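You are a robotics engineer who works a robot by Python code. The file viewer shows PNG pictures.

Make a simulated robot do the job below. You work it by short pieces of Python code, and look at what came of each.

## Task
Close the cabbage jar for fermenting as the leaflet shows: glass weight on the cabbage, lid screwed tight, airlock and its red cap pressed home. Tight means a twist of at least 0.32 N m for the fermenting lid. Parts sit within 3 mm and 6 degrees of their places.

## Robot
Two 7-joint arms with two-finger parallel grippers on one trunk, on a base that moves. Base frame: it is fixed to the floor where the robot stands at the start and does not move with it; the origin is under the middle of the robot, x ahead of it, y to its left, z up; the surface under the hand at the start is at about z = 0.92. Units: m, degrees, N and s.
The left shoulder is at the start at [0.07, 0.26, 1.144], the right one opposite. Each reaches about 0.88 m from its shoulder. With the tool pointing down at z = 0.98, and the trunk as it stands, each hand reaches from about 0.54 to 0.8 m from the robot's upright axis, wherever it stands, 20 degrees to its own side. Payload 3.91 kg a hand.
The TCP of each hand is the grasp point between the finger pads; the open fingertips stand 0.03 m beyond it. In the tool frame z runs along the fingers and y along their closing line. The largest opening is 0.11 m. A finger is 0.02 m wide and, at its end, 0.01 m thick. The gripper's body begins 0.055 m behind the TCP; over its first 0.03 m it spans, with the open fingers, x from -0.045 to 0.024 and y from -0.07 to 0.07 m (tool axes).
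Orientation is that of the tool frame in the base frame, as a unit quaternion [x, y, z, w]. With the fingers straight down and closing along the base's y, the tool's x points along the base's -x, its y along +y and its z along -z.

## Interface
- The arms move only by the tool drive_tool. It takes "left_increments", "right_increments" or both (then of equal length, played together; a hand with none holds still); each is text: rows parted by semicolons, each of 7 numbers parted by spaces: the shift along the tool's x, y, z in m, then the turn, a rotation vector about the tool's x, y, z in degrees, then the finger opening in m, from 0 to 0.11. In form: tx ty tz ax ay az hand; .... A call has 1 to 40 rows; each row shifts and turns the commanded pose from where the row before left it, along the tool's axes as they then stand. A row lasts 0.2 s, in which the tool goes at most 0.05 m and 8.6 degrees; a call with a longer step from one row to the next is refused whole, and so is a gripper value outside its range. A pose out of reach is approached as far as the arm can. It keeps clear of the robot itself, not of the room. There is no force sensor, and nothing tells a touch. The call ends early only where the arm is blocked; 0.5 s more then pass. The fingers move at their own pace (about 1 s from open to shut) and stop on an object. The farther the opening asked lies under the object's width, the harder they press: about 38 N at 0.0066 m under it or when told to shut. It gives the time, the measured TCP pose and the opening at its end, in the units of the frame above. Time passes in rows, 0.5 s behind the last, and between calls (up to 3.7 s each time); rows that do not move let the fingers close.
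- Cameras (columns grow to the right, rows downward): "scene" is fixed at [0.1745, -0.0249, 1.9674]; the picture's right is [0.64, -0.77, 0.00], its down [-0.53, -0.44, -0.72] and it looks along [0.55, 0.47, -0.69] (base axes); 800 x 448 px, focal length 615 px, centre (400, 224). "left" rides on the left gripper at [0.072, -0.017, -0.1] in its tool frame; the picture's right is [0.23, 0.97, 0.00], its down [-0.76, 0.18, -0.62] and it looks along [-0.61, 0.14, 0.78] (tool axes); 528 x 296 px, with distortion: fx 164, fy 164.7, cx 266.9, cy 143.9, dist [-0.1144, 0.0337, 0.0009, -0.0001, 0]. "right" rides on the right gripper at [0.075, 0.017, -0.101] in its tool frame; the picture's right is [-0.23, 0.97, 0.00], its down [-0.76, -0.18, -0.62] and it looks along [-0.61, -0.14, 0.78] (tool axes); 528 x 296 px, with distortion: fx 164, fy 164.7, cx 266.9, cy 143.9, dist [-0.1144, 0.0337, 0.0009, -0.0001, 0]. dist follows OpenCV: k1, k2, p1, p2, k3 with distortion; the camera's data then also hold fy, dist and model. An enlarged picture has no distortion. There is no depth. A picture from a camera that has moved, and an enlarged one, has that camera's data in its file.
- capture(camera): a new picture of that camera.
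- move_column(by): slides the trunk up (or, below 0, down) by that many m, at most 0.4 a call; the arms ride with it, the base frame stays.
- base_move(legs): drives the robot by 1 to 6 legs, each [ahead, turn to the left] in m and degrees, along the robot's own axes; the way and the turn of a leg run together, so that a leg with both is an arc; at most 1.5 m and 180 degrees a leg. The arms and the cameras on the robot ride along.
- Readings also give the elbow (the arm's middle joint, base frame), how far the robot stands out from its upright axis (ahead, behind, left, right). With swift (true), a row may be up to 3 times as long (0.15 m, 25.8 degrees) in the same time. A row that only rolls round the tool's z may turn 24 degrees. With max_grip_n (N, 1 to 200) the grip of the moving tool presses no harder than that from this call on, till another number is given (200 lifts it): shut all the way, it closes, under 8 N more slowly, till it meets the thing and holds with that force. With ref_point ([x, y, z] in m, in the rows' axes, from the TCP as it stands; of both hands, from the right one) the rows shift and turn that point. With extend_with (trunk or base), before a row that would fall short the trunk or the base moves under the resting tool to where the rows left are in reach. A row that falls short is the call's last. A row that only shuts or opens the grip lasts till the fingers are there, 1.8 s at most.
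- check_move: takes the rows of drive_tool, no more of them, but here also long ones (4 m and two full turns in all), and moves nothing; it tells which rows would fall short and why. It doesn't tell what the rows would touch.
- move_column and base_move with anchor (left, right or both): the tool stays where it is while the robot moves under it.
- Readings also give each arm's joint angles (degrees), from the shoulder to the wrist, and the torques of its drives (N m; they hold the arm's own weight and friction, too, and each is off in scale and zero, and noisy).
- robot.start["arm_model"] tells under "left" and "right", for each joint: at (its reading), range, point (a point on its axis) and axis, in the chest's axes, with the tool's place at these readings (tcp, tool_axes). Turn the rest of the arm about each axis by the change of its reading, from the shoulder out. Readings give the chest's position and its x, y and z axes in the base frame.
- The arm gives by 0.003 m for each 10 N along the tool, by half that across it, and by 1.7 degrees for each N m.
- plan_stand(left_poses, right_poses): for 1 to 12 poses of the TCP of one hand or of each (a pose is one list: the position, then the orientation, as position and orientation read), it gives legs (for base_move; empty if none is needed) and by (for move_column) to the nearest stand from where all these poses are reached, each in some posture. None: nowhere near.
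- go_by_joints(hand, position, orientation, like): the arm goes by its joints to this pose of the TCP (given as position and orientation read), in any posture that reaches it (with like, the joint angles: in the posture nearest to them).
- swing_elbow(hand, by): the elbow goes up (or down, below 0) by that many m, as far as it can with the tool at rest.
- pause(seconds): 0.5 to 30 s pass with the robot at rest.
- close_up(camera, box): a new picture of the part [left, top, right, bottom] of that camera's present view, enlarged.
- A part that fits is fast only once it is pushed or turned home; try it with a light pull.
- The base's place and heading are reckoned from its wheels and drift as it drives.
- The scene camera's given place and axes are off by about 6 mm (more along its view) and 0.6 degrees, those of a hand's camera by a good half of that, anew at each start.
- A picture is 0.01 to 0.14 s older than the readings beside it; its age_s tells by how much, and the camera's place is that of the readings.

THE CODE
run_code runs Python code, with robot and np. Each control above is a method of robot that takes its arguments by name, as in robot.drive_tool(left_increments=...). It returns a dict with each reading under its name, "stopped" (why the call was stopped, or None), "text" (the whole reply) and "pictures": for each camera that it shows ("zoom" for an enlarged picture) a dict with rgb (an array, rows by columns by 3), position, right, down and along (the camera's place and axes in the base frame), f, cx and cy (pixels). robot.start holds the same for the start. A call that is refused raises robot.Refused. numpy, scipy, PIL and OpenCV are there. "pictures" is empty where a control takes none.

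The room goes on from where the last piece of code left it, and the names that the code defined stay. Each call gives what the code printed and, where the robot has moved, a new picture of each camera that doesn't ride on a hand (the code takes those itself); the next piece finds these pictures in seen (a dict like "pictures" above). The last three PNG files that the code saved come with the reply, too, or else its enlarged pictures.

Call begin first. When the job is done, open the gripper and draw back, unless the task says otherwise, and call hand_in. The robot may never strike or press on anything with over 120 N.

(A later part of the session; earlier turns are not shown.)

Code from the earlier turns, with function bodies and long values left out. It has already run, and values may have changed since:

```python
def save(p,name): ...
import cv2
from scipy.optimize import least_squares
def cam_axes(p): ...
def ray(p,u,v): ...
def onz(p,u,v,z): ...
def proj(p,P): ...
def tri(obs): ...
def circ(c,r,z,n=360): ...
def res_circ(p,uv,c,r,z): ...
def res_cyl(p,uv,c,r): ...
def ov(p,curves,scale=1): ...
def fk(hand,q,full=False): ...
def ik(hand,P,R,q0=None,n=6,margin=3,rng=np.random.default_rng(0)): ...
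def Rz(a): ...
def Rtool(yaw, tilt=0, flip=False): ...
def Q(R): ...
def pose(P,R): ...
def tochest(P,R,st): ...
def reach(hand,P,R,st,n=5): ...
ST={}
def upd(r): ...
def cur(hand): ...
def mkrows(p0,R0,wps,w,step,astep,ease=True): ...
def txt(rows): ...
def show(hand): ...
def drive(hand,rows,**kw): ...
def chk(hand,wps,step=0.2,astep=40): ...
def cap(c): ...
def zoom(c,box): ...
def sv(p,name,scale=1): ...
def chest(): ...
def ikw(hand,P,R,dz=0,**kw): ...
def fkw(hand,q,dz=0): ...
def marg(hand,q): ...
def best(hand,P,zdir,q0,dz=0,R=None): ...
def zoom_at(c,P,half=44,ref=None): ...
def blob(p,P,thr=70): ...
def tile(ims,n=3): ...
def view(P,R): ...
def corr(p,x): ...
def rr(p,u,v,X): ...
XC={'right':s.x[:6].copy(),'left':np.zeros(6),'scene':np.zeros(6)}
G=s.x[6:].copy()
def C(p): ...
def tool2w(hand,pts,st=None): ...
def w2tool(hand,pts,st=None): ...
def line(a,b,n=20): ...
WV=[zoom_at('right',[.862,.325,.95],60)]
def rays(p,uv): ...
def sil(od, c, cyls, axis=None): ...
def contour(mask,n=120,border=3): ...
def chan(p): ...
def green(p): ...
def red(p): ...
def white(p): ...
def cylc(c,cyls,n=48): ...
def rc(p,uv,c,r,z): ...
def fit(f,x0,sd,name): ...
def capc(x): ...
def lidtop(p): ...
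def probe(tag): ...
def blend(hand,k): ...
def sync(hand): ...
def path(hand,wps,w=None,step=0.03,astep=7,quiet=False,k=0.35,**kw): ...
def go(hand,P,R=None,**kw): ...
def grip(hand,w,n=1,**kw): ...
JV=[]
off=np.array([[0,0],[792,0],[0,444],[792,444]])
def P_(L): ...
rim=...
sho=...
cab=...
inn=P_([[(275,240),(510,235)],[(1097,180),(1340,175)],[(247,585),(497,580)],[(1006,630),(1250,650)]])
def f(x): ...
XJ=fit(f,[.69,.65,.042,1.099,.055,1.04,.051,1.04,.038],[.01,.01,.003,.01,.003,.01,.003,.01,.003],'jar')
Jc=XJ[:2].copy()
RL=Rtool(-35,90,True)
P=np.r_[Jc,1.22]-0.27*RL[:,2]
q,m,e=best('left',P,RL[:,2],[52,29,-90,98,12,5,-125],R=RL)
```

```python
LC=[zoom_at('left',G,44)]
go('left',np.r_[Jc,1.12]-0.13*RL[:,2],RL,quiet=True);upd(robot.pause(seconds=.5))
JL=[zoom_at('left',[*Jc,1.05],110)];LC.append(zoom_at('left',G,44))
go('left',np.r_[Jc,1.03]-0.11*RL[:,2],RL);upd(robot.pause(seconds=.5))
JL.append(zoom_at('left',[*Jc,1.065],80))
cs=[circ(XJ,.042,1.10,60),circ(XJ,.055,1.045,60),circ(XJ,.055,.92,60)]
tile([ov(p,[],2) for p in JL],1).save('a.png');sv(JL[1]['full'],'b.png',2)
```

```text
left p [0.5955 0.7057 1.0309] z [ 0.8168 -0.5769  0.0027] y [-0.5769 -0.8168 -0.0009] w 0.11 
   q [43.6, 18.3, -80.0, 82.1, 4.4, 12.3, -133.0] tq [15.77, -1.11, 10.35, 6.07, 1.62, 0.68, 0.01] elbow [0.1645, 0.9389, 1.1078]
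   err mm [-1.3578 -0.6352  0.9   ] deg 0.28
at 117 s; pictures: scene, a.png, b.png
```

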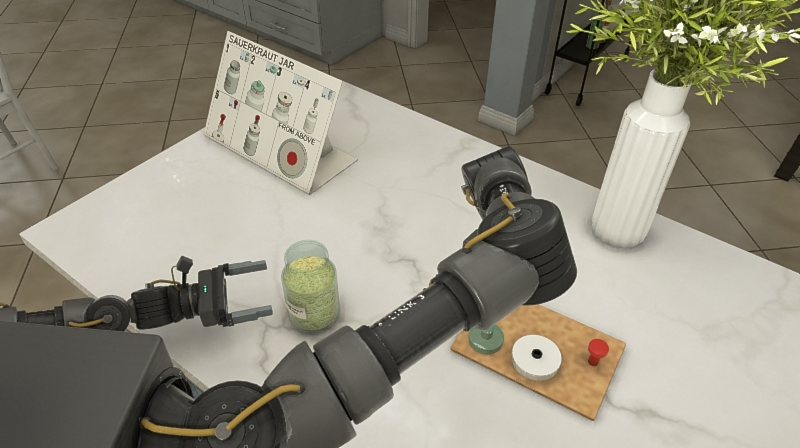

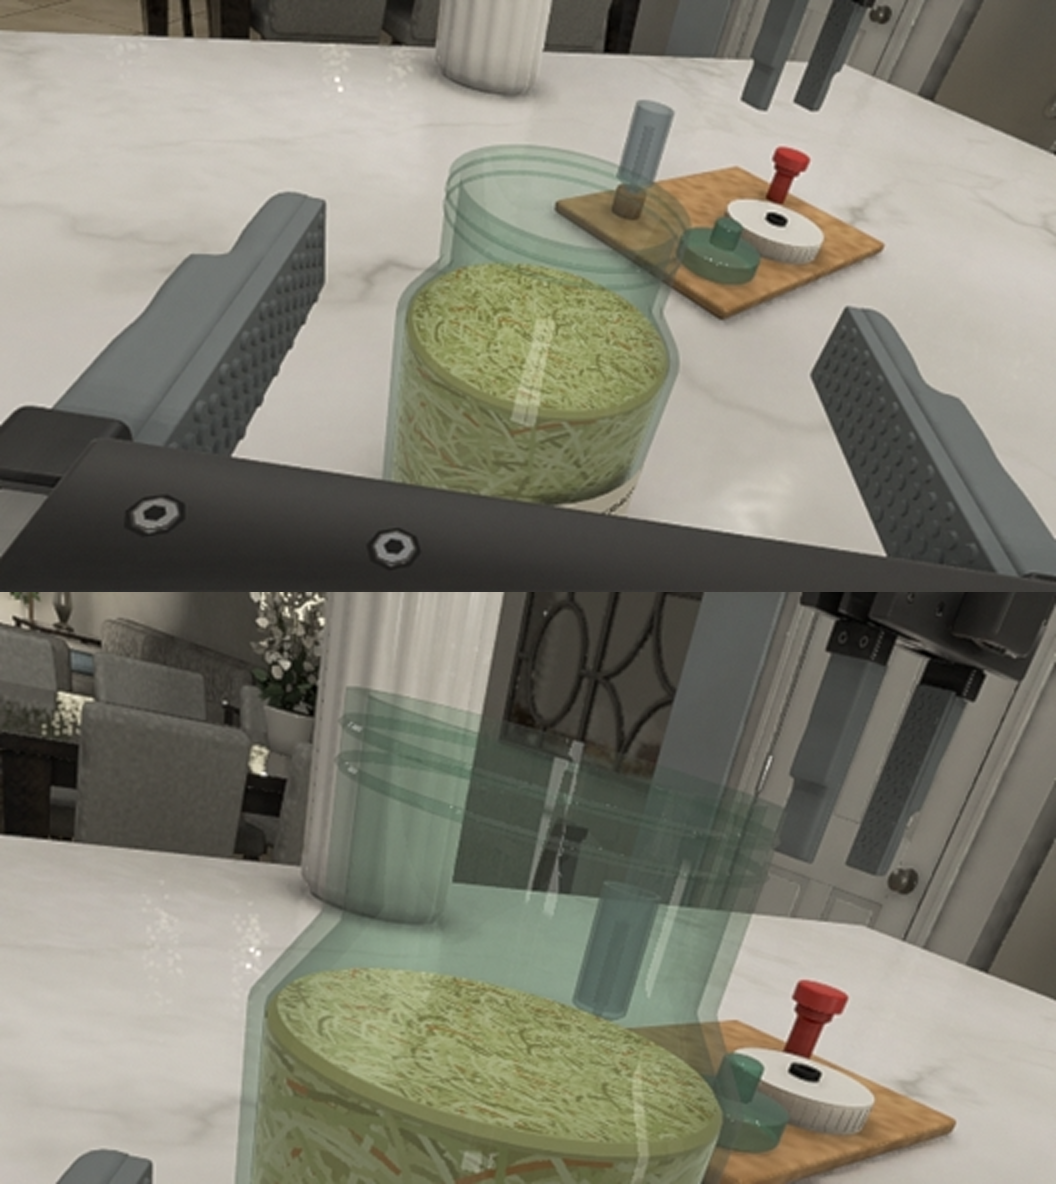

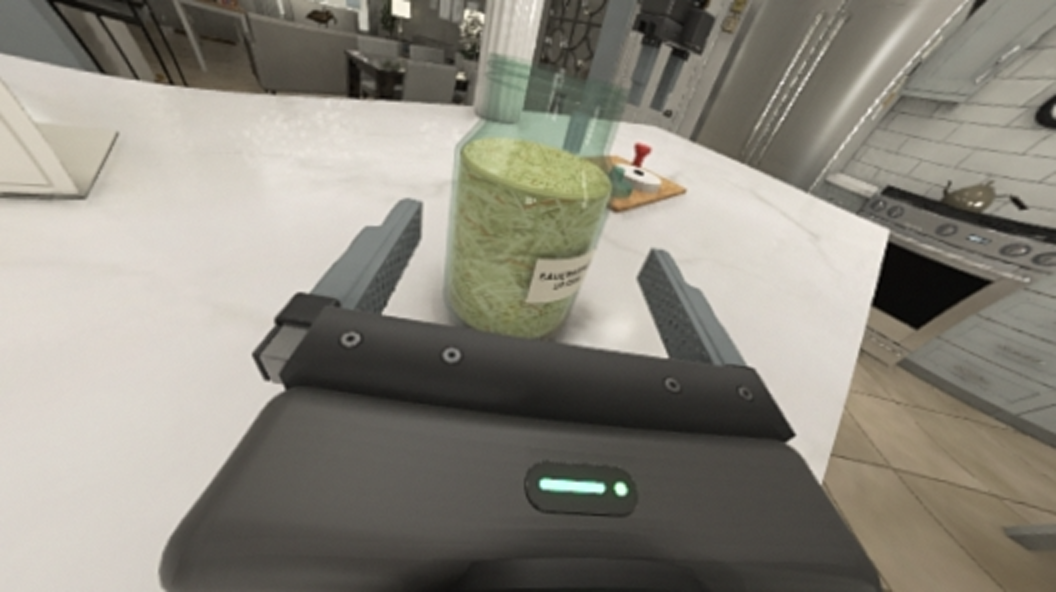

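```python
def h2(uv,s=2,o=(0,0)): return (np.array(uv,float)-o+.5)/s-.5
ob=[]
for uv,t in [((325,200),(.01,-.055,.03)),((325,268),(-.01,-.055,.03)),((849,307),(.01,.055,.03)),((811,376),(-.01,.055,.03))]:
    ob.append((JL[0],*h2(uv),tool2w('left',t,JL[0]['ST'])[0],.0005))
ob.append((JL[0],*h2((777,219)),G,.002));ob.append((JL[1],*h2((805,1072),2,(0,592)),G,.002))
rimL=h2([(445,190),(470,155),(530,146),(600,160),(660,185),(690,225)]);neckL=h2([(440,250)])
o1=(0,592)
def f(x):
    XC['left']=x[:6];c=x[6:8]
    r=[rr(C(p),u,v,X)/sd for p,u,v,X,sd in ob]
    rn,zt,zn,rb,zs,zc=x[8:14]
    g=np.r_[rc(JL[0],rimL[1:5],c,rn,zt),res_cyl(C(JL[0]),h2([(440,250),(388,450),(645,480)]),c,0)-np.array([rn,rb,rb]),
        res_cyl(C(JL[1]),h2([(348,690),(341,905),(722,1015),(747,930),(249,997),(238,1180)],2,o1),c,0)-np.array([rn,rn,rn,rn,rb,rb])]
    hs=[]
    for uv,z in [((348,689),zt),((341,907),zn),((722,1015),zn),((249,997),zs),((266,1015),zc)]:
        o,d=ray(C(JL[1]),*h2(uv,2,o1));t=(c-o[:2])@d[:2]/(d[:2]@d[:2]);hs.append(o[2]+t*d[2]-z)
    g2=np.r_[rc(JL[0],h2([(500,263),(408,325),(570,412),(668,360)]),c,rb-.004,zc)]
    return np.r_[np.concatenate(r),g/.0007,np.array(hs)/.0007,g2/.001,(c-Jc)/.001,x[:3]/.003,x[3:6]/np.radians(.35)]
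s=least_squares(f,np.r_[np.zeros(6),Jc,.042,1.1,1.06,.055,1.045,1.04],x_scale=.001);XC['left']=s.x[:6].copy()
print(s.x[:3]*1000,np.degrees(s.x[3:6]),s.x[6:]);print(np.round(s.fun,1))
x=s.x;cs=[circ(x[6:],x[8],x[9],60),circ(x[6:],x[8],x[10],60),circ(x[6:],x[11],x[12],60),circ(x[6:],x[11]-.004,x[13],60)]
tile([ov(C(p),cs,2) for p in JL],1).save('a.png')
```

```text
[-2.7975 -0.0804 -7.657 ] [-0.3066  0.2962 -0.4631] [0.688  0.642  0.0413 1.0975 1.0613 0.0553 1.0426 1.0413]
[ 0.7 -0.6  1.8 -3.   1.  -5.4  2.  -0.2  2.4  1.2 -0.1  1.  -0.4 -0.5
  0.5 -1.6 -1.4  1.2 -1.   0.3 -1.   2.   1.1 -1.6  2.9  2.4 -2.1 -0.2
 -1.6  1.2  0.8 -1.1  0.9 -0.9  0.  -2.8  0.1 -0.3 -3.5 -1.   1.1 -1.3
 -0.9 -0.  -2.6 -0.9  0.8 -1.3]
at 117 s; pictures: a.png
```

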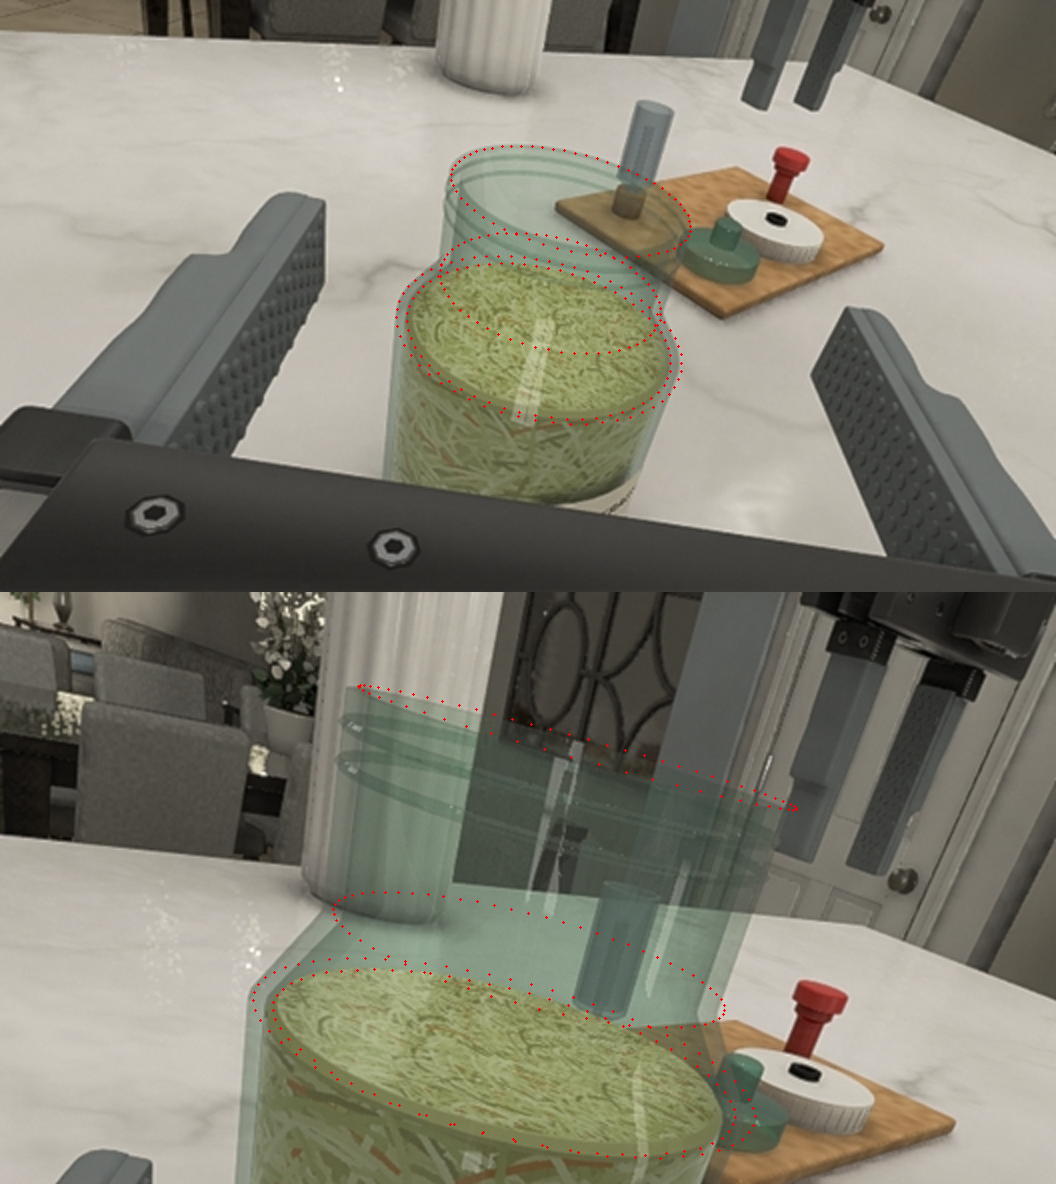

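```python
ref=JL[1]['full']
tl=np.array([np.sin(np.radians(-35)),-np.cos(np.radians(-35))])  # image right
zl=zoom_at('left',[*(Jc-.045*tl),1.068],62,ref);zr=zoom_at('left',[*(Jc+.045*tl),1.068],62,ref)
def enh(im):
    lab=cv2.cvtColor(im,cv2.COLOR_RGB2LAB).astype(np.float32);lab[...,1]=128+(lab[...,1]-128)*2.5
    return cv2.cvtColor(np.clip(lab,0,255).astype(np.uint8),cv2.COLOR_LAB2RGB)
tile([enh(ov(p,[],2.5)) for p in (zl,zr)],1).save('a.png')
```

```text
at 117 s; pictures: a.png
```

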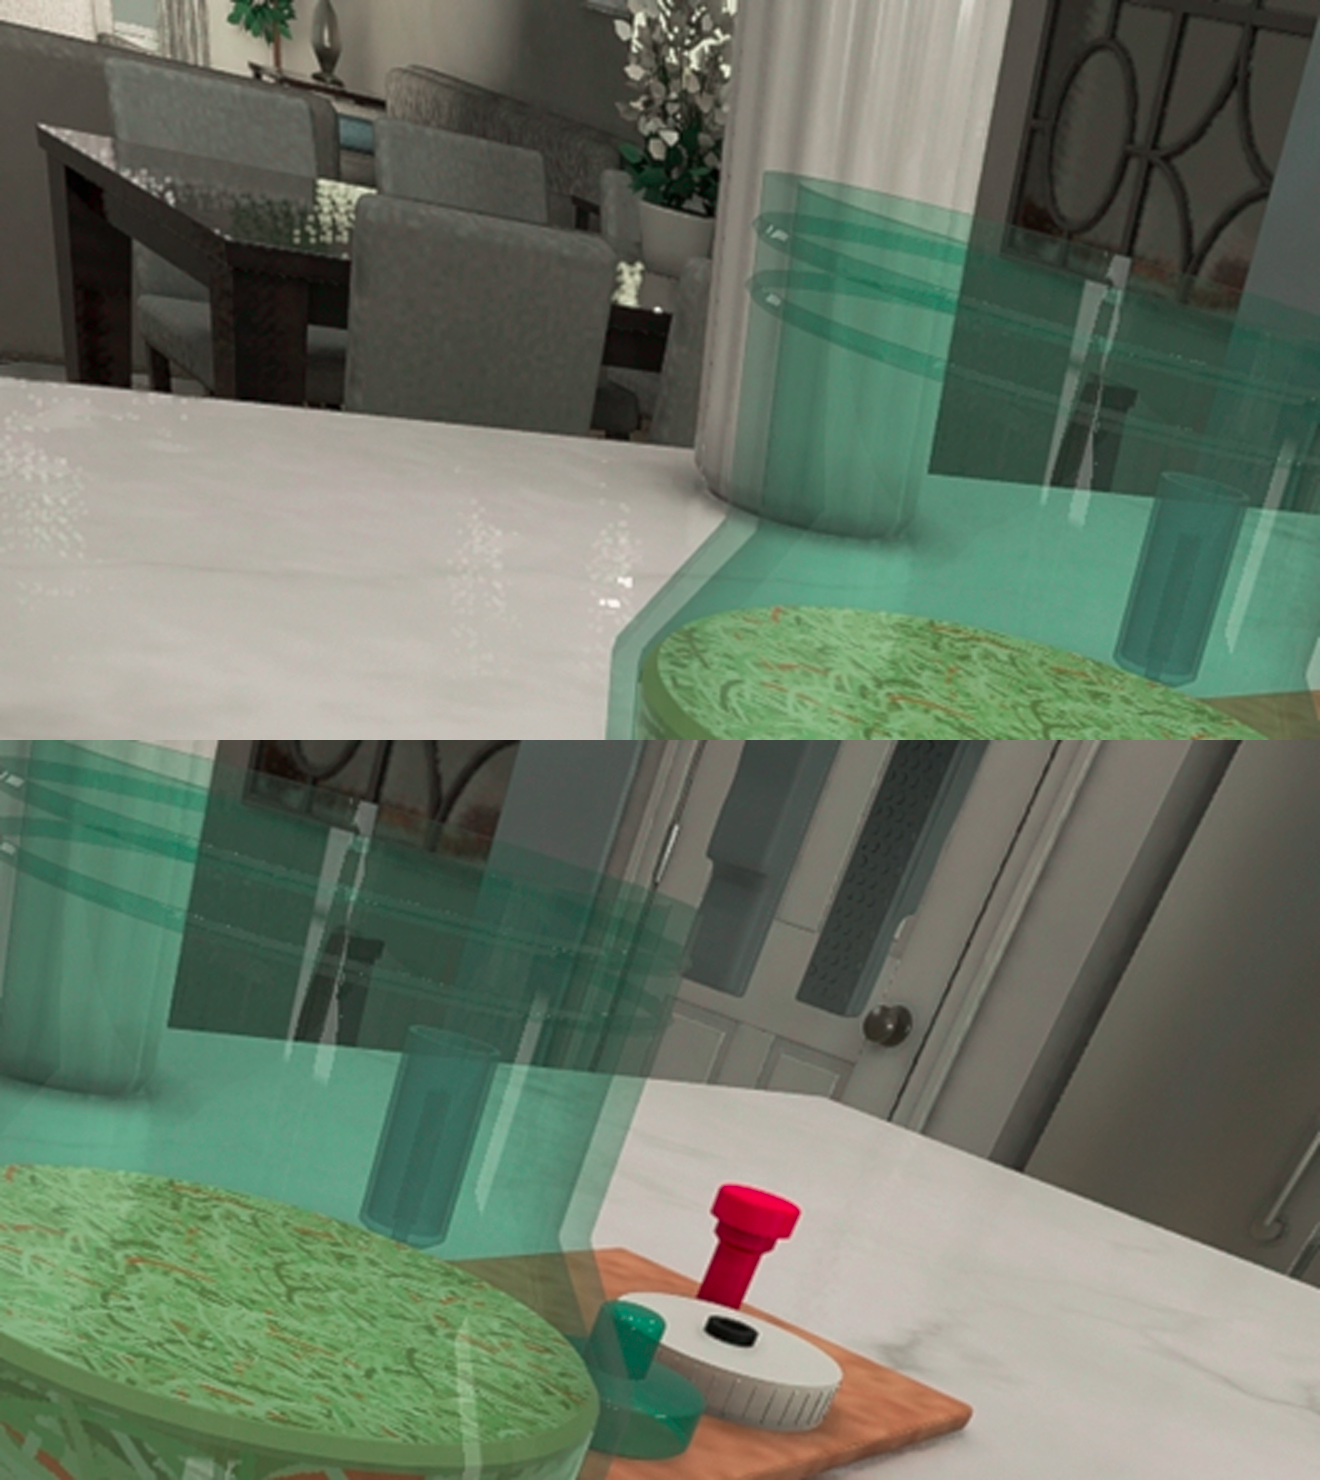

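```python
def hz(p,uv,c):
    o,d=ray(C(p),*uv);t=(np.array(c[:2])-o[:2])@d[:2]/(d[:2]@d[:2]);P=o+t*d
    n=np.array([d[1],-d[0]]);n/=np.linalg.norm(n)
    return (P[:2]-np.array(c[:2]))@n,P[2]   # lateral (right +), height
ob=[(o[0],o[1],o[2],o[3],(.0005 if i in(0,2) else .002)) for i,o in enumerate(ob[:4])]+[(JL[0],*h2((777,219)),G,.002),(zr,*h2((731,1331),2.5,(0,740)),G,.002)]
def f(x):
    XC['left']=x[:6];c=x[6:8]
    r=[rr(C(p),u,v,X)/sd for p,u,v,X,sd in ob]
    rn,zt,zn,rb,zs,zc,ri=x[8:15];g=[]
    for p,uv,l,z in [(zl,(765,171),-rn,zt),(zl,(729,514),-rn,zn),(zl,(757,524),-ri,None),(zl,(800,177),-ri,zt),(zl,(616,638),-rb,zs),(zl,(608,738),-rb,None),(zr,(703,168),rn,zt),(zr,(592,498),rn,zn),(zr,(559,493),ri,None)]:
        a,b=hz(p,h2(uv,2.5),c);g.append(a-l)
        if z: g.append(b-z)
    g=np.r_[g,rc(JL[0],rimL[1:5],c,rn,zt),res_cyl(C(JL[0]),h2([(440,250),(388,450),(645,480)]),c,0)-np.array([rn,rb,rb])]
    g2=np.r_[rc(JL[0],h2([(500,263),(408,325),(570,418),(668,360)]),c,rb-.004,zc),rc(JL[1],h2([(400,968),(266,1015),(560,1153),(720,1110)],2,o1),c,rb-.004,zc)]
    return np.r_[np.concatenate(r),g/.0007,g2/.001,(c-Jc)/.001,x[:3]/.003,x[3:6]/np.radians(.35)]
s=least_squares(f,np.r_[np.zeros(6),Jc,.042,1.1,1.06,.055,1.045,1.04,.038],x_scale=.001);XC['left']=s.x[:6].copy()
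print(s.x[:3]*1000,np.degrees(s.x[3:6]),s.x[6:]);print(np.round(s.fun,1))
# fingertip corners as the calibrated right camera sees its own
for uv,y in [((105,379),-.055),((666,257),.055),((668,352),.055)]:
    p=JV[0];o,d=ray(C(p),*h2(uv,1.5));o2=w2tool('right',o,p['ST'])[0];d2=w2tool('right',o+d,p['ST'])[0]-o2;print(o2+d2*(y-o2[1])/d2[1])
```

```text
[-2.5126 -1.6078 -7.77  ] [-0.1723  0.4017 -0.8655] [0.688  0.6428 0.0414 1.0985 1.062  0.0552 1.0458 1.0426 0.0377]
[-0.4  0.3 -1.  -1.1  0.4 -2.   1.3  0.1  1.1  0.1  0.1 -0.  -0.  -0.5
  1.2 -1.1 -1.3  1.8 -0.5 -0.5 -0.8  0.7 -0.9 -0.2 -0.1  0.5  0.   0.2
 -1.1 -0.9 -0.5 -0.7 -1.2 -1.5  0.4 -0.8  2.2 -0.  -1.6  2.7  0.3 -0.9
 -0.7 -0.8  1.6  0.5  2.3 -2.8  1.  -0.4 -0.8 -0.5 -2.6 -0.5  1.1 -2.5]
[ 0.0101 -0.055   0.0311]
[0.0114 0.055  0.0286]
[-0.0077  0.055   0.0282]
at 117 s; pictures: none, as the robot has not moved
```

```python
Jc=np.array([.6875,.643])
def green(p): r,g,b=chan(p);return (g>r-6)&(g>b+12)
go('right',[.8595,.3235,1.02],Rtool(180),w=0.05);upd(robot.pause(seconds=.5))
WV.append(zoom_at('right',[.8595,.3235,.945],60))
k0=h2([(517,1007),(440,930),(594,930),(460,985),(575,983)],2,(0,592))
od=[rays(p,contour(green(p))) for p in (WV[0],WV[2])]
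def f(x): return np.concatenate([sil(o,x,[(x[2],x[3],x[3]+x[4],.002)]) for o in od])
XW=fit(f,[.8595,.3235,.035,.929,.018],[.003,.003,.001,.001,.002],'weight')
wc=lambda x:[(x[2],x[3],x[3]+x[4],0),(.0113,x[3]+x[4],.97,0)]
tile([ov(C(p),cylc(XW,wc(XW)),2) for p in (WV[0],WV[2])],1).save('a.png')
```

```text
right p [0.859  0.324  1.0211] z [ 0.004  0.004 -1.   ] y [ 0.    -1.    -0.004] w 0.0498 
   q [95.8, 52.4, -124.1, 67.5, -63.4, 14.1, -37.6] tq [18.13, -1.41, 5.98, -4.21, 0.08, 0.09, -0.11] elbow [0.6735, 0.2026, 1.3774]
   err mm [-0.5  0.5  1.1] deg 0.32
weight [0.8553 0.3253 0.0373 0.9253 0.01  ] med 0.47 p90 1.51
at 118 s; pictures: scene, a.png
```

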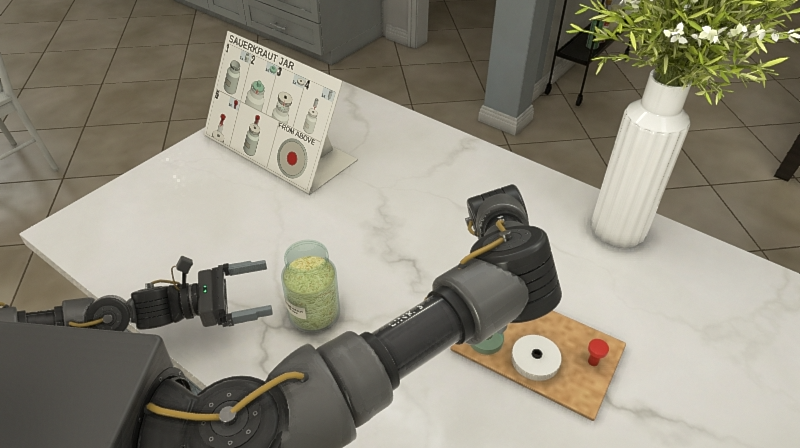

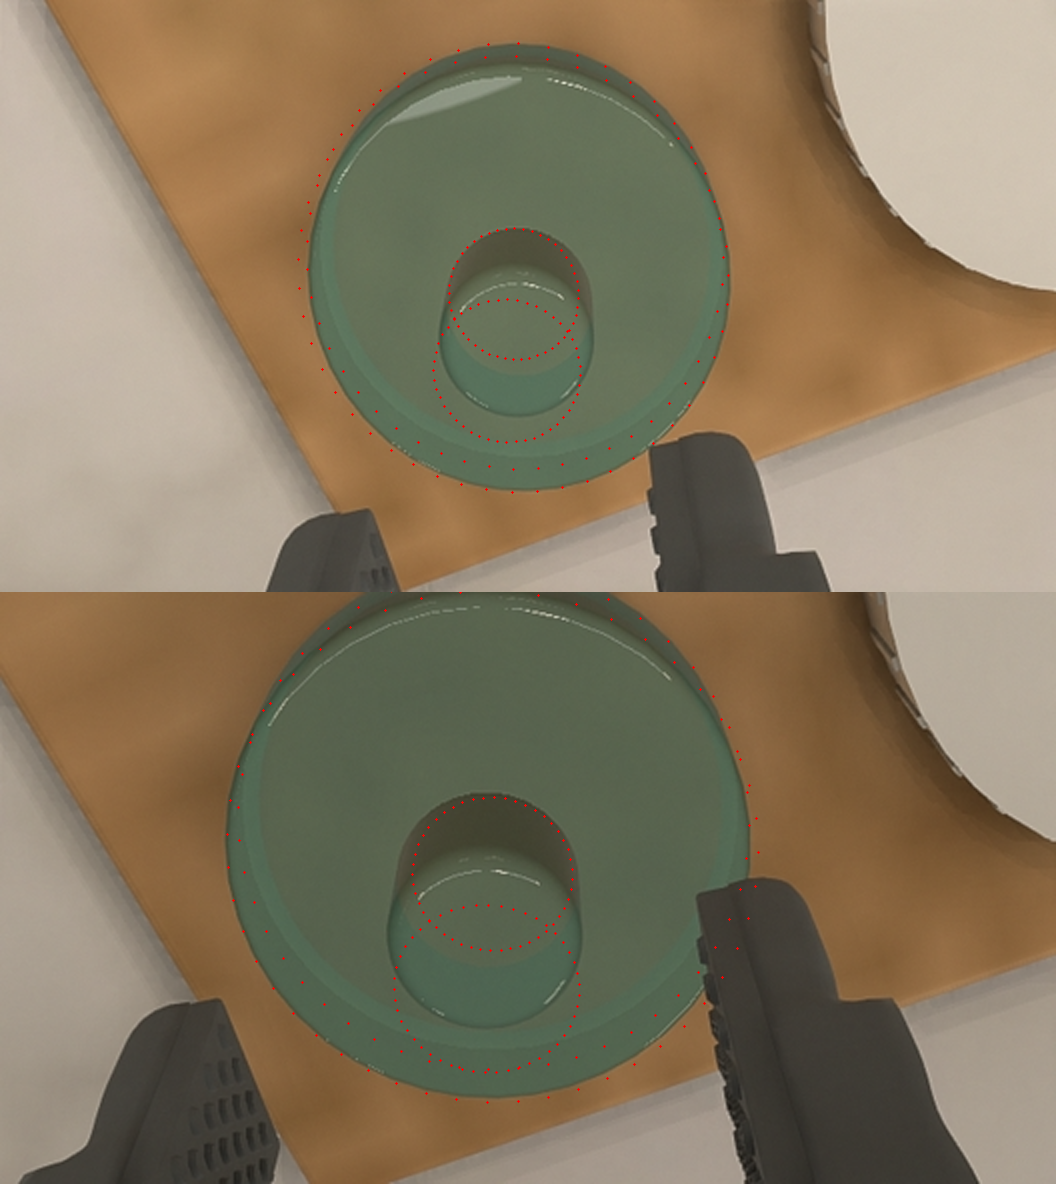

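```python
def shifted(p,d):
    q=dict(p);q['position']=np.array(p['position'])+d;return q
def bfit(views,fs,x0,sd,name,vs=0.0008):
    x0=np.array(x0,float);sd=np.array(sd,float);n=len(x0);m=len(views)
    def F(y):
        x=y[:n];out=[]
        for i,(p,f) in enumerate(zip(views,fs)):
            r=np.asarray(f(shifted(p,y[n+3*i:n+3*i+3]),x));out.append(r/0.0003*min(1,np.sqrt(25/len(r))))
        return np.r_[np.concatenate(out),(x-x0)/sd,y[n:]/vs]
    s=least_squares(F,np.r_[x0,np.zeros(3*m)],loss='soft_l1',f_scale=2,x_scale=.001,max_nfev=40)
    off=s.x[n:].reshape(m,3);print(name,s.x[:n],'cost %.1f'%s.cost,'\n off mm',np.round(off*1000,1).tolist())
    return s.x[:n],[shifted(p,o) for p,o in zip(views,off)]
def wf(cont,knob,kb):
    return lambda p,x: np.r_[sil(rays(p,cont),x,[(x[2],x[3],x[3]+x[4],.0015)]),sil(rays(p,knob),x,[(x[5],x[3],x[6],.002)]),rc(p,kb,x,x[5],x[3]+x[4])]
c0=contour(green(WV[0]),24)
c1=h2([(410,66),(280,120),(204,262),(530,115),(583,262),(520,385),(440,432),(225,335),(570,195)],1.5)
c2=h2([(226,850),(280,1000),(380,1073),(490,1098),(620,1068),(750,830),(715,700),(640,615),(270,690),(340,615)],2,(0,592))
k2=h2([(387,935),(420,1005),(485,1028),(555,1003),(582,935)],2,(0,592))
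XW,vv=bfit(WV,[wf(c0,k0,h2([(518,820-592)])),wf(c1,h2([(350,98),(278,170),(405,125),(300,118),(310,245),(430,180)],1.5),h2([(370,278)],1.5)),wf(c2,k2,h2([(490,792-592)]))],[.8595,.3235,.035,.929,.018,.0113,.968],[.003,.003,.001,.002,.002,.001,.003],'weight')
wc=lambda x:[(x[2],x[3],x[3]+x[4],0),(x[5],x[3]+x[4],x[6],0)]
tile([ov(C(p),cylc(XW,wc(XW)),1.5) for p in vv],2).save('a.png')
```

```text
weight [0.8598 0.3241 0.0345 0.9306 0.0177 0.0117 0.9696] cost 23.8 
 off mm [[1.0, 1.0, -0.6], [-0.3, -0.9, 0.3], [-0.7, -0.1, -0.1]]
at 118 s; pictures: a.png
```

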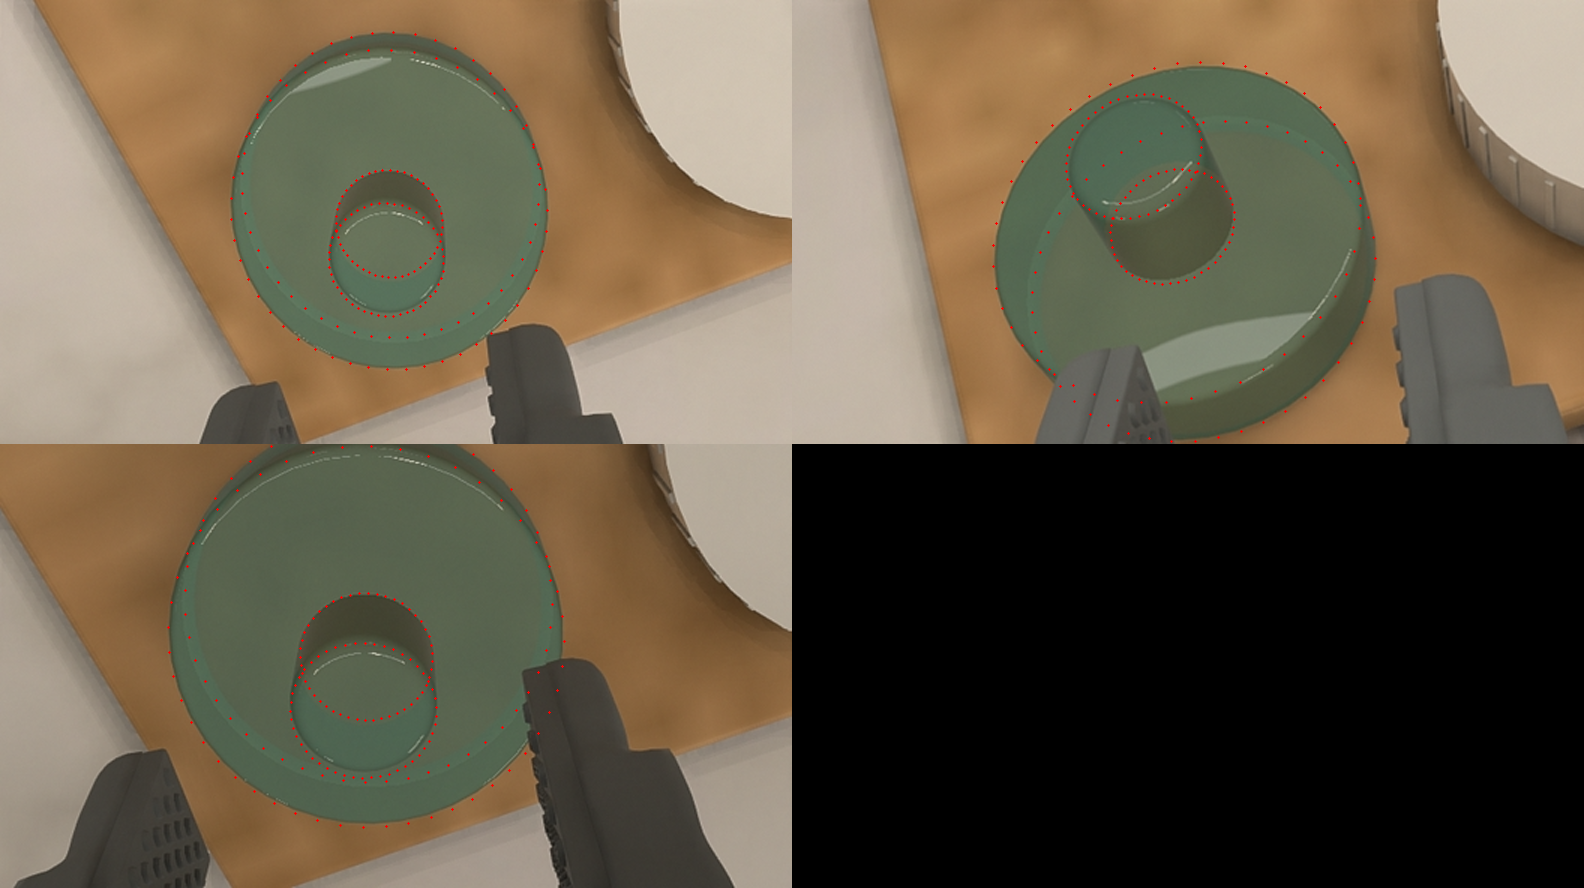

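```python
go('right',[.8605,.3238,.9815],Rtool(180),step=.012)
z0=zoom_at('right',[.86,.324,.95],70)
grip('right',0.0,max_grip_n=25);upd(robot.pause(seconds=.5));show('right')
z1=zoom_at('right',[.86,.324,.95],70)
go('right',[.8605,.3238,1.03],step=.012);upd(robot.pause(seconds=.5))
z2=zoom_at('right',tool2w('right',[0,0,.035])[0],70)
zs=zoom_at('left',tool2w('right',[0,0,.035])[0],44)
tile([ov(p,[],1.5) for p in (z0,z1,z2,zs)],2).save('a.png')
```

```text
right p [0.8612 0.3249 0.9808] z [ 0.002  0.004 -1.   ] y [ 0.    -1.    -0.004] w 0.0498 
   q [90.0, 50.5, -123.6, 63.5, -59.0, 14.3, -38.0] tq [18.42, -0.14, 5.63, -4.11, 0.1, 0.07, -0.12] elbow [0.6722, 0.2151, 1.3543]
   err mm [ 0.7  1.1 -0.7] deg 0.26
right width 0.023
right p [0.8607 0.324  0.9828] z [-0.002  0.002 -1.   ] y [-0.    -1.    -0.002] w 0.023 
   q [90.0, 50.3, -123.7, 63.1, -59.3, 14.6, -38.2] tq [16.81, 0.05, 4.57, -4.18, -0.02, 0.17, -0.1] elbow [0.6759, 0.2166, 1.3524]
right p [0.8595 0.3218 1.0289] z [ 0.     0.002 -1.   ] y [ 0.    -1.    -0.002] w 0.023 
   q [96.3, 52.5, -123.0, 67.3, -65.1, 14.1, -38.3] tq [19.08, -1.58, 6.98, -4.7, 0.02, 0.13, -0.17] elbow [0.674, 0.2023, 1.3803]
   err mm [-1.  -2.  -1.1] deg 0.05
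at 125 s; pictures: scene, a.png
```

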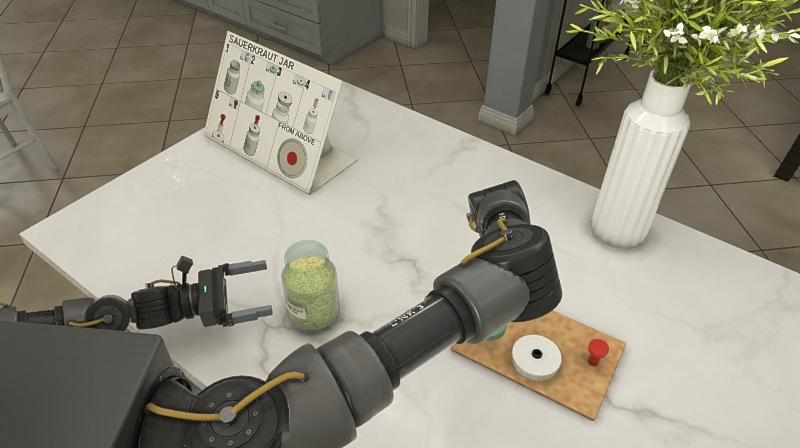

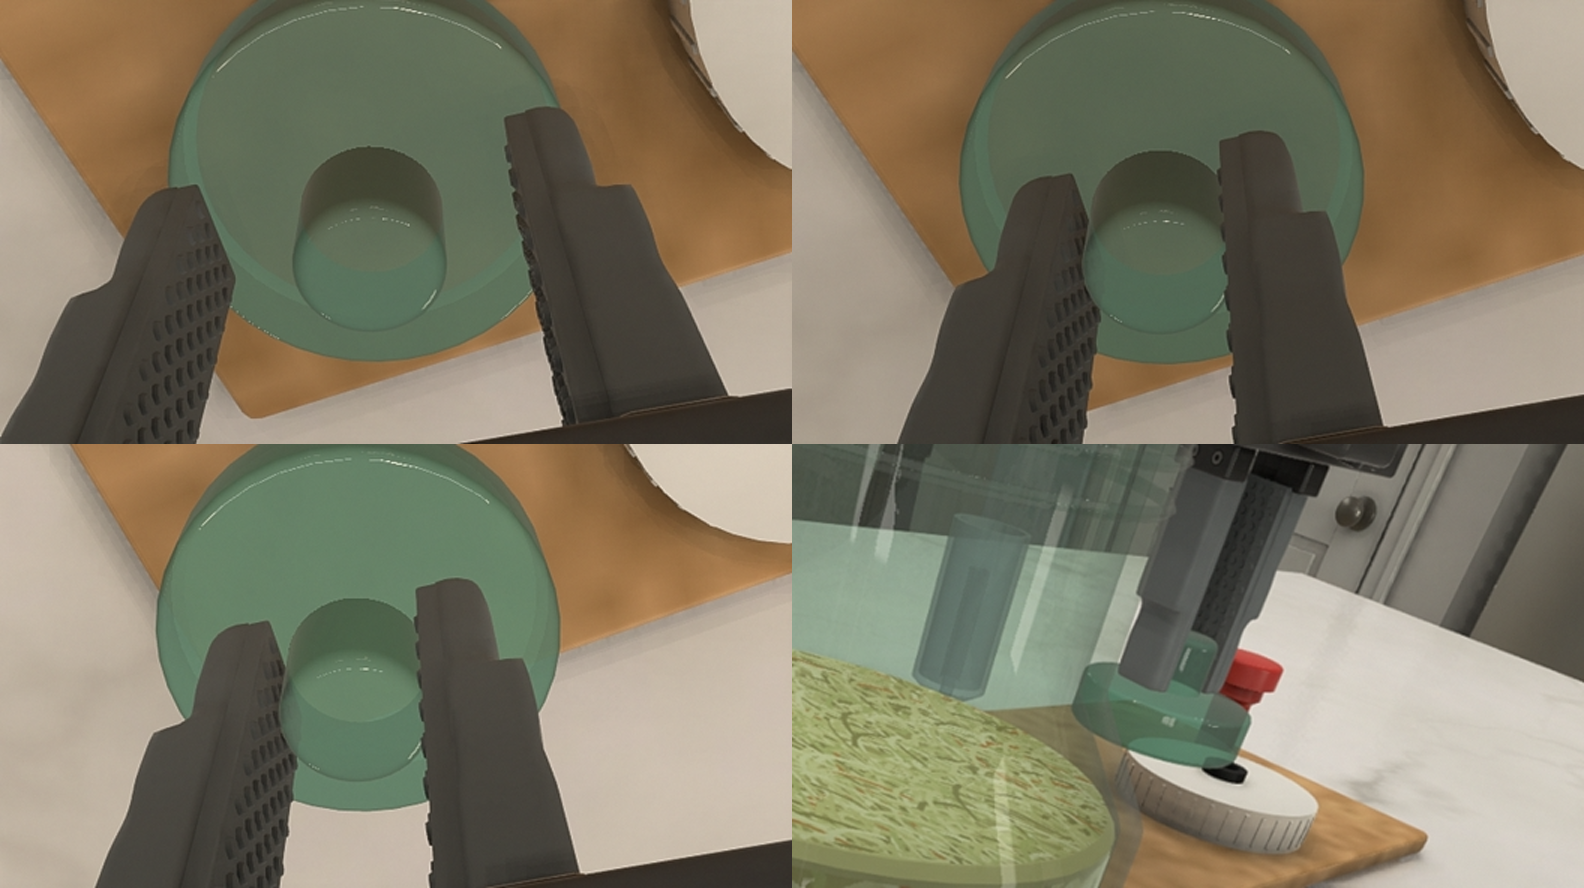

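```python
RJ=Rtool(235)
path('right',[([0.85,0.33,1.12],Rtool(180)),([0.77,0.48,1.20],Rtool(205)),([*Jc,1.19],RJ)],step=.03,quiet=True)
go('right',[*Jc,1.161],RJ,step=.01);upd(robot.pause(seconds=.7))
za=zoom_at('left',[*Jc,1.10],62);zb=zoom_at('right',[*Jc,1.10],85)
cs=[circ(Jc,.0414,1.099,50)]
tile([enh(ov(C(za),[],2.5)),ov(C(zb),[],2.5)],1).save('a.png')
```

```text
right p [0.6871 0.6433 1.1597] z [ 0.0009 -0.0018 -1.    ] y [ 0.8168 -0.5769  0.0018] w 0.023 
   q [112.1, 17.8, -122.0, 86.2, -66.7, 22.6, -42.8] tq [21.81, -1.29, 5.93, -5.58, 0.06, 0.06, -0.17] elbow [0.641, 0.4157, 1.4973]
   err mm [-0.4  0.3 -1.3] deg 0.26
at 131 s; pictures: scene, a.png
```

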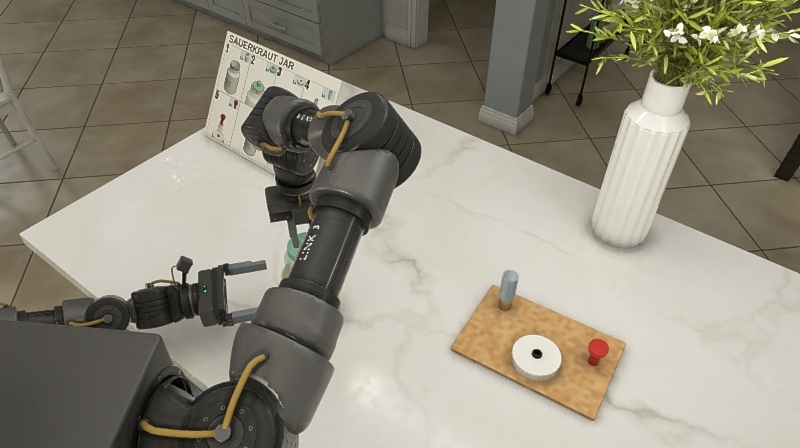

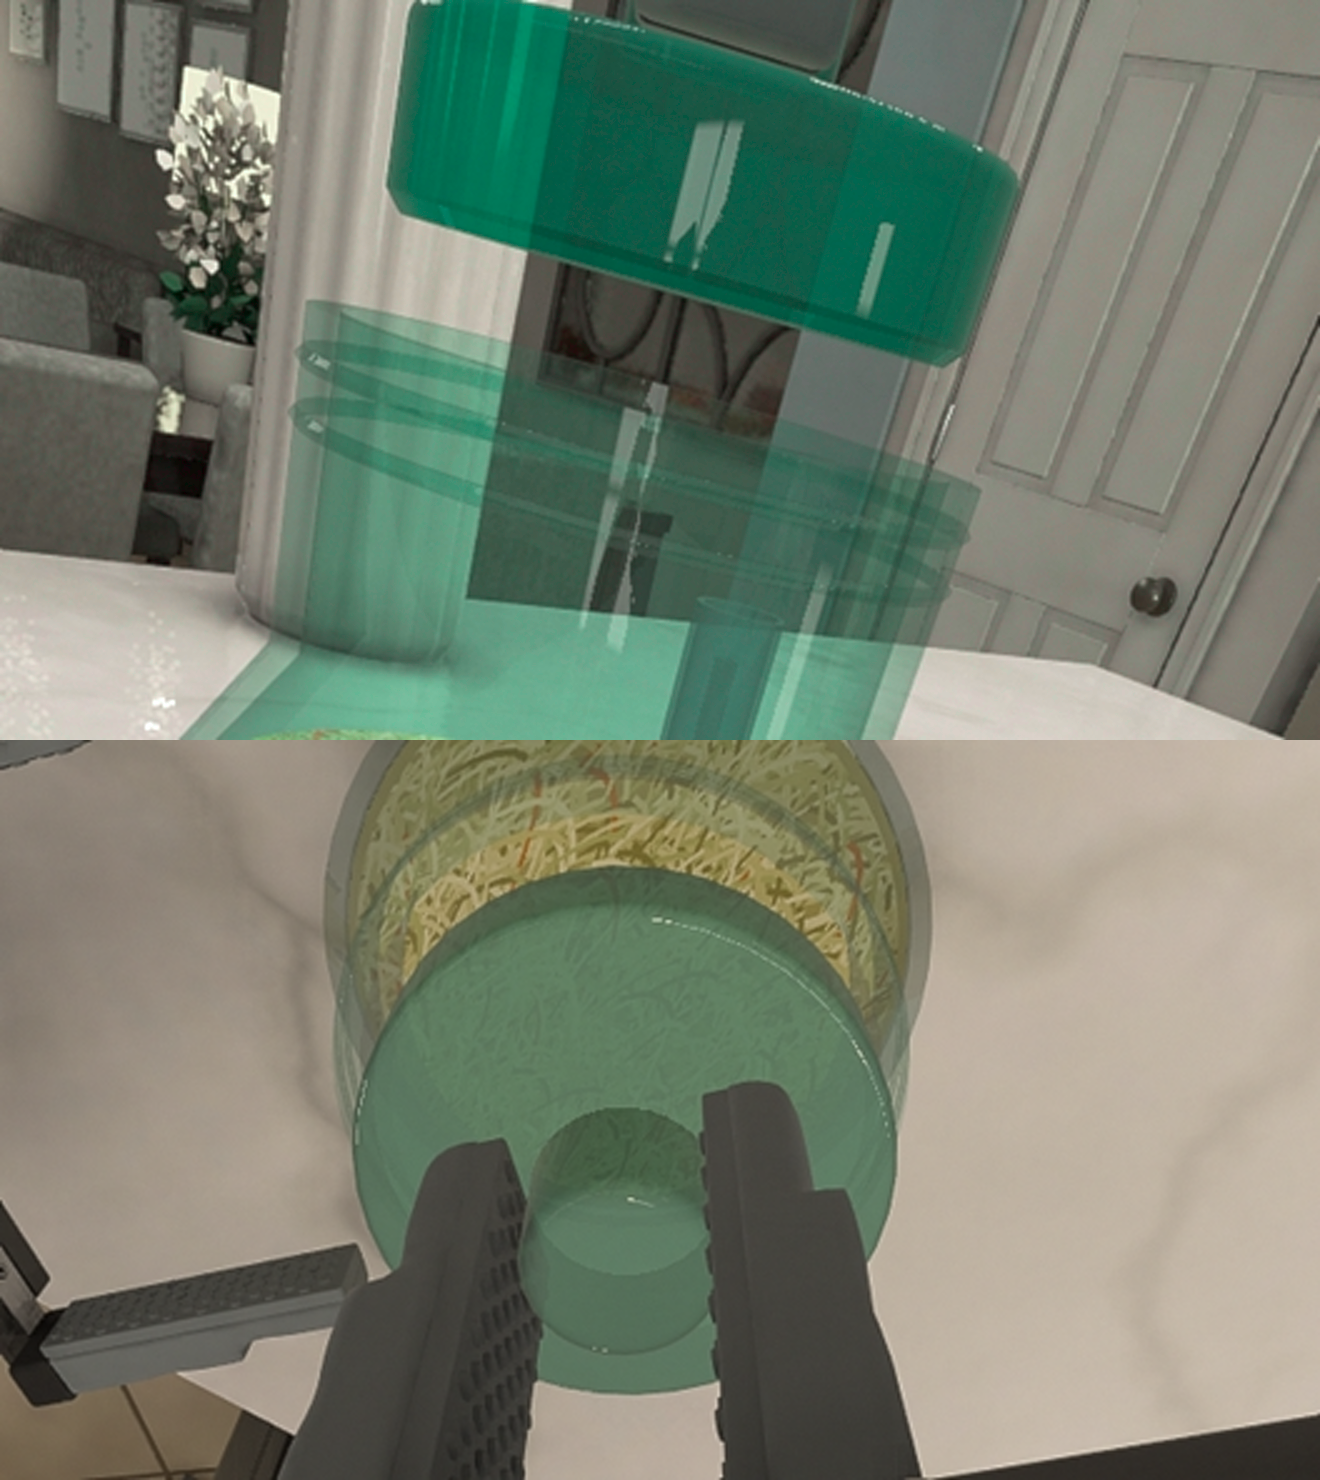

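```python
def lat(p,pts,s,o=(0,0),c=None):
    a=np.array([hz(p,h2(uv,s,o),Jc if c is None else c) for uv in pts]);return a
a=lat(za,[(387,185),(965,352),(405,30),(1017,190)],2.5);b=lat(za,[(307,299),(980,486),(273,640),(925,650)],2.5)
print('weight',a,a[:,0].mean(),'jar',b,b[:,0].mean())
a=lat(zb,[(353,1150),(897,1150)],2.5,(0,740));b=lat(zb,[(324,900),(932,895),(333,1040),(910,1040)],2.5,(0,740))
print('weight',a[:,0],a[:,0].mean(),'jar',b[:,0],b[:2,0].mean(),b[2:,0].mean())
```

```text
weight [[-0.0345  1.1101]
 [ 0.0338  1.1095]
 [-0.0347  1.1229]
 [ 0.0337  1.1241]] -0.0004095437290042112 jar [[-0.0419  1.0982]
 [ 0.0405  1.0978]
 [-0.0418  1.0624]
 [ 0.0407  1.08  ]] -0.0006427725091942317
weight [ 0.0331 -0.0337] -0.0003008587243221693 jar [ 0.0486 -0.0494  0.0399 -0.0394] -0.0003810921966362693 0.00025962390904576624
at 131 s; pictures: none, as the robot has not moved
```

```python
go('right',[*Jc,1.14],step=.006,quiet=True);upd(robot.pause(seconds=.5))
z1=zoom_at('left',[*Jc,1.085],62)
go('right',[*Jc,1.099],step=.006);upd(robot.pause(seconds=.5))
za=zoom_at('left',[*Jc,1.062],62)
tile([enh(ov(C(z1),[],2)),enh(ov(C(za),[circ(Jc,.0345,1.042,50)],2))],1).save('a.png')
```

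```text
right p [0.6874 0.6422 1.1008] z [ 0.0001 -0.0045 -1.    ] y [ 0.8158 -0.5783  0.0026] w 0.023 
   q [105.7, 17.6, -123.0, 85.1, -63.3, 17.2, -42.6] tq [22.36, -0.29, 6.68, -4.77, 0.03, 0.16, -0.12] elbow [0.6495, 0.4275, 1.4548]
   err mm [-0.1 -0.8  1.8] deg 0.32
at 135 s; pictures: scene, a.png
```

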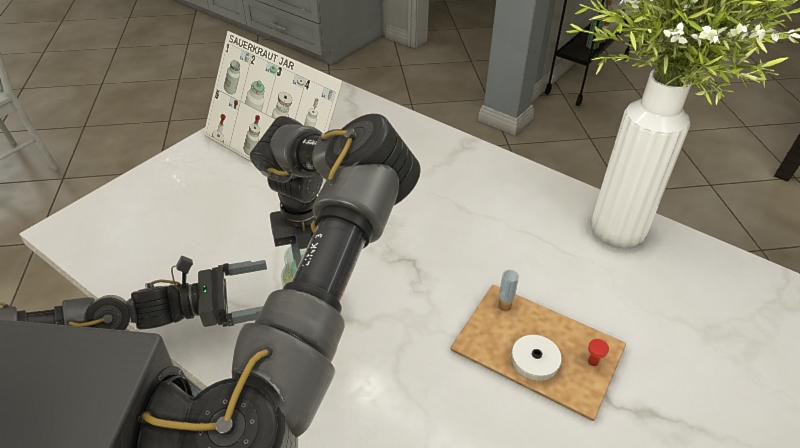

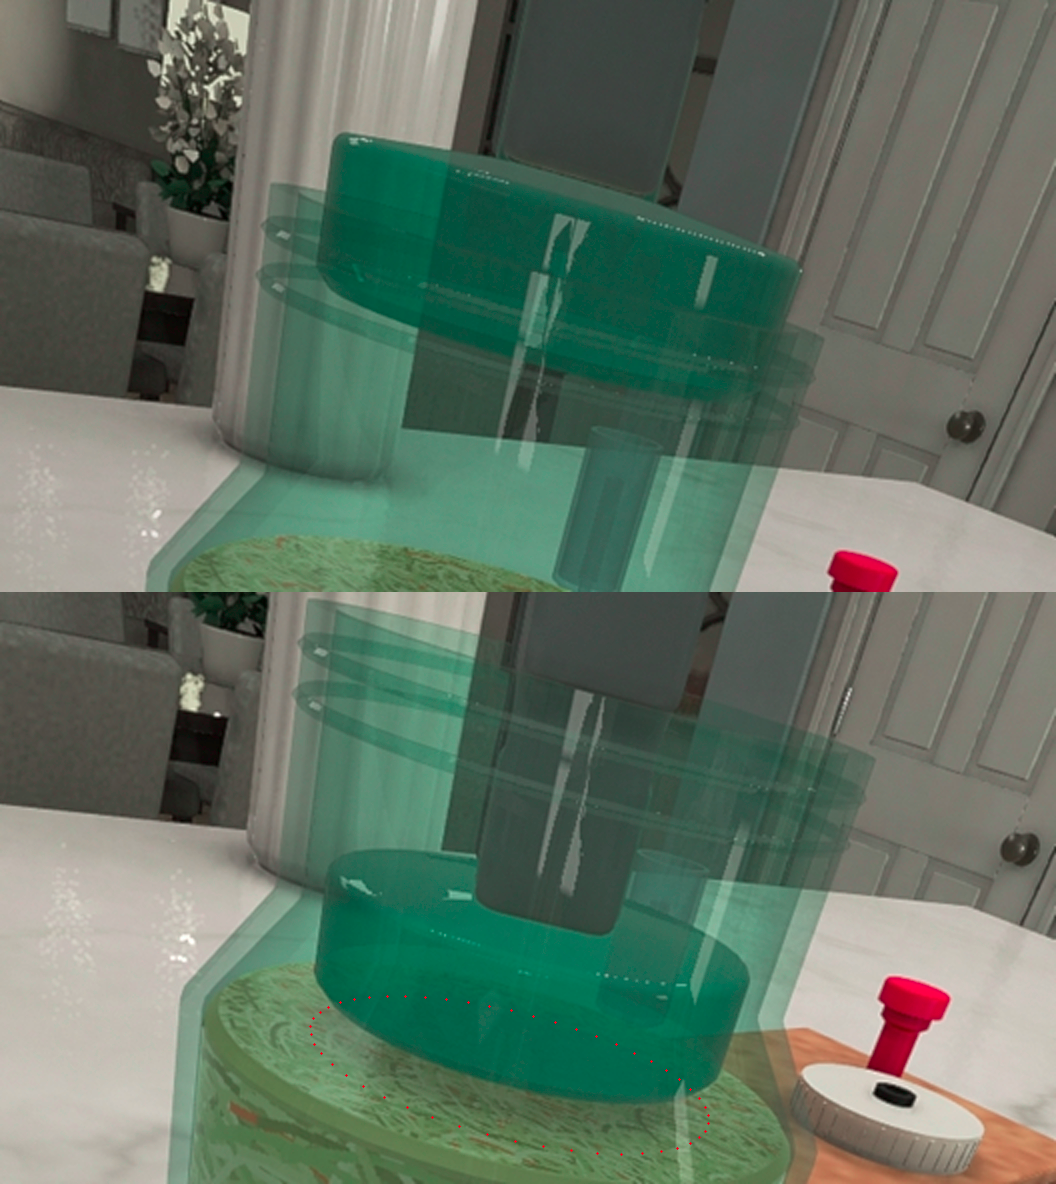

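```python
def tq(hand): return np.array(ST[hand+'_joint torques'],float)
def tqavg(hand,n=3):
    a=[tq(hand)]
    for i in range(n-1): upd(robot.pause(seconds=.5));a.append(tq(hand))
    return np.mean(a,0)
def force(hand,dt):
    c,Rc=chest();p,r,pts,ax=fk(hand,ST[hand+'_joint angles'],True)
    Jv=np.cross(ax,p-pts)@Rc.T;wgt=1/np.array([.6,.6,.35,.35,.1,.1,.06])
    return np.linalg.lstsq(Jv*wgt[:,None],dt*wgt,rcond=None)[0]   # force that the hand puts on the world
t0=tqavg('right')
for z in (1.097,1.095,1.093,1.091):
    go('right',[*Jc,z],quiet=True,k=0);t=tqavg('right');F=force('right',t-t0);print(z,cur('right')[0],np.round(t,2),np.round(F,1))
    if F[2]<-4:break
za=zoom_at('left',[*Jc,1.062],62)
tile([enh(ov(C(za),[circ(Jc,.0345,1.042,50)],2))],1).save('a.png')
```

```text
1.097 [0.688  0.6435 1.0975] [22.26 -0.6   6.68 -4.93 -0.01  0.18 -0.19] [-0.2  0.1  0.4]
1.095 [0.6875 0.6442 1.0952] [22.56 -0.72  6.52 -4.92 -0.02  0.19 -0.13] [-0.1 -0.   0.5]
1.093 [0.6876 0.6443 1.0951] [20.35 -0.57  5.88 -4.49  0.08  0.12 -0.15] [ 0.   0.4 -3.7]
1.091 [0.6875 0.6443 1.0951] [17.76 -0.79  4.54 -3.52  0.05  0.51 -0.19] [-1.7 -0.2 -8.5]
at 143 s; pictures: scene, a.png
```

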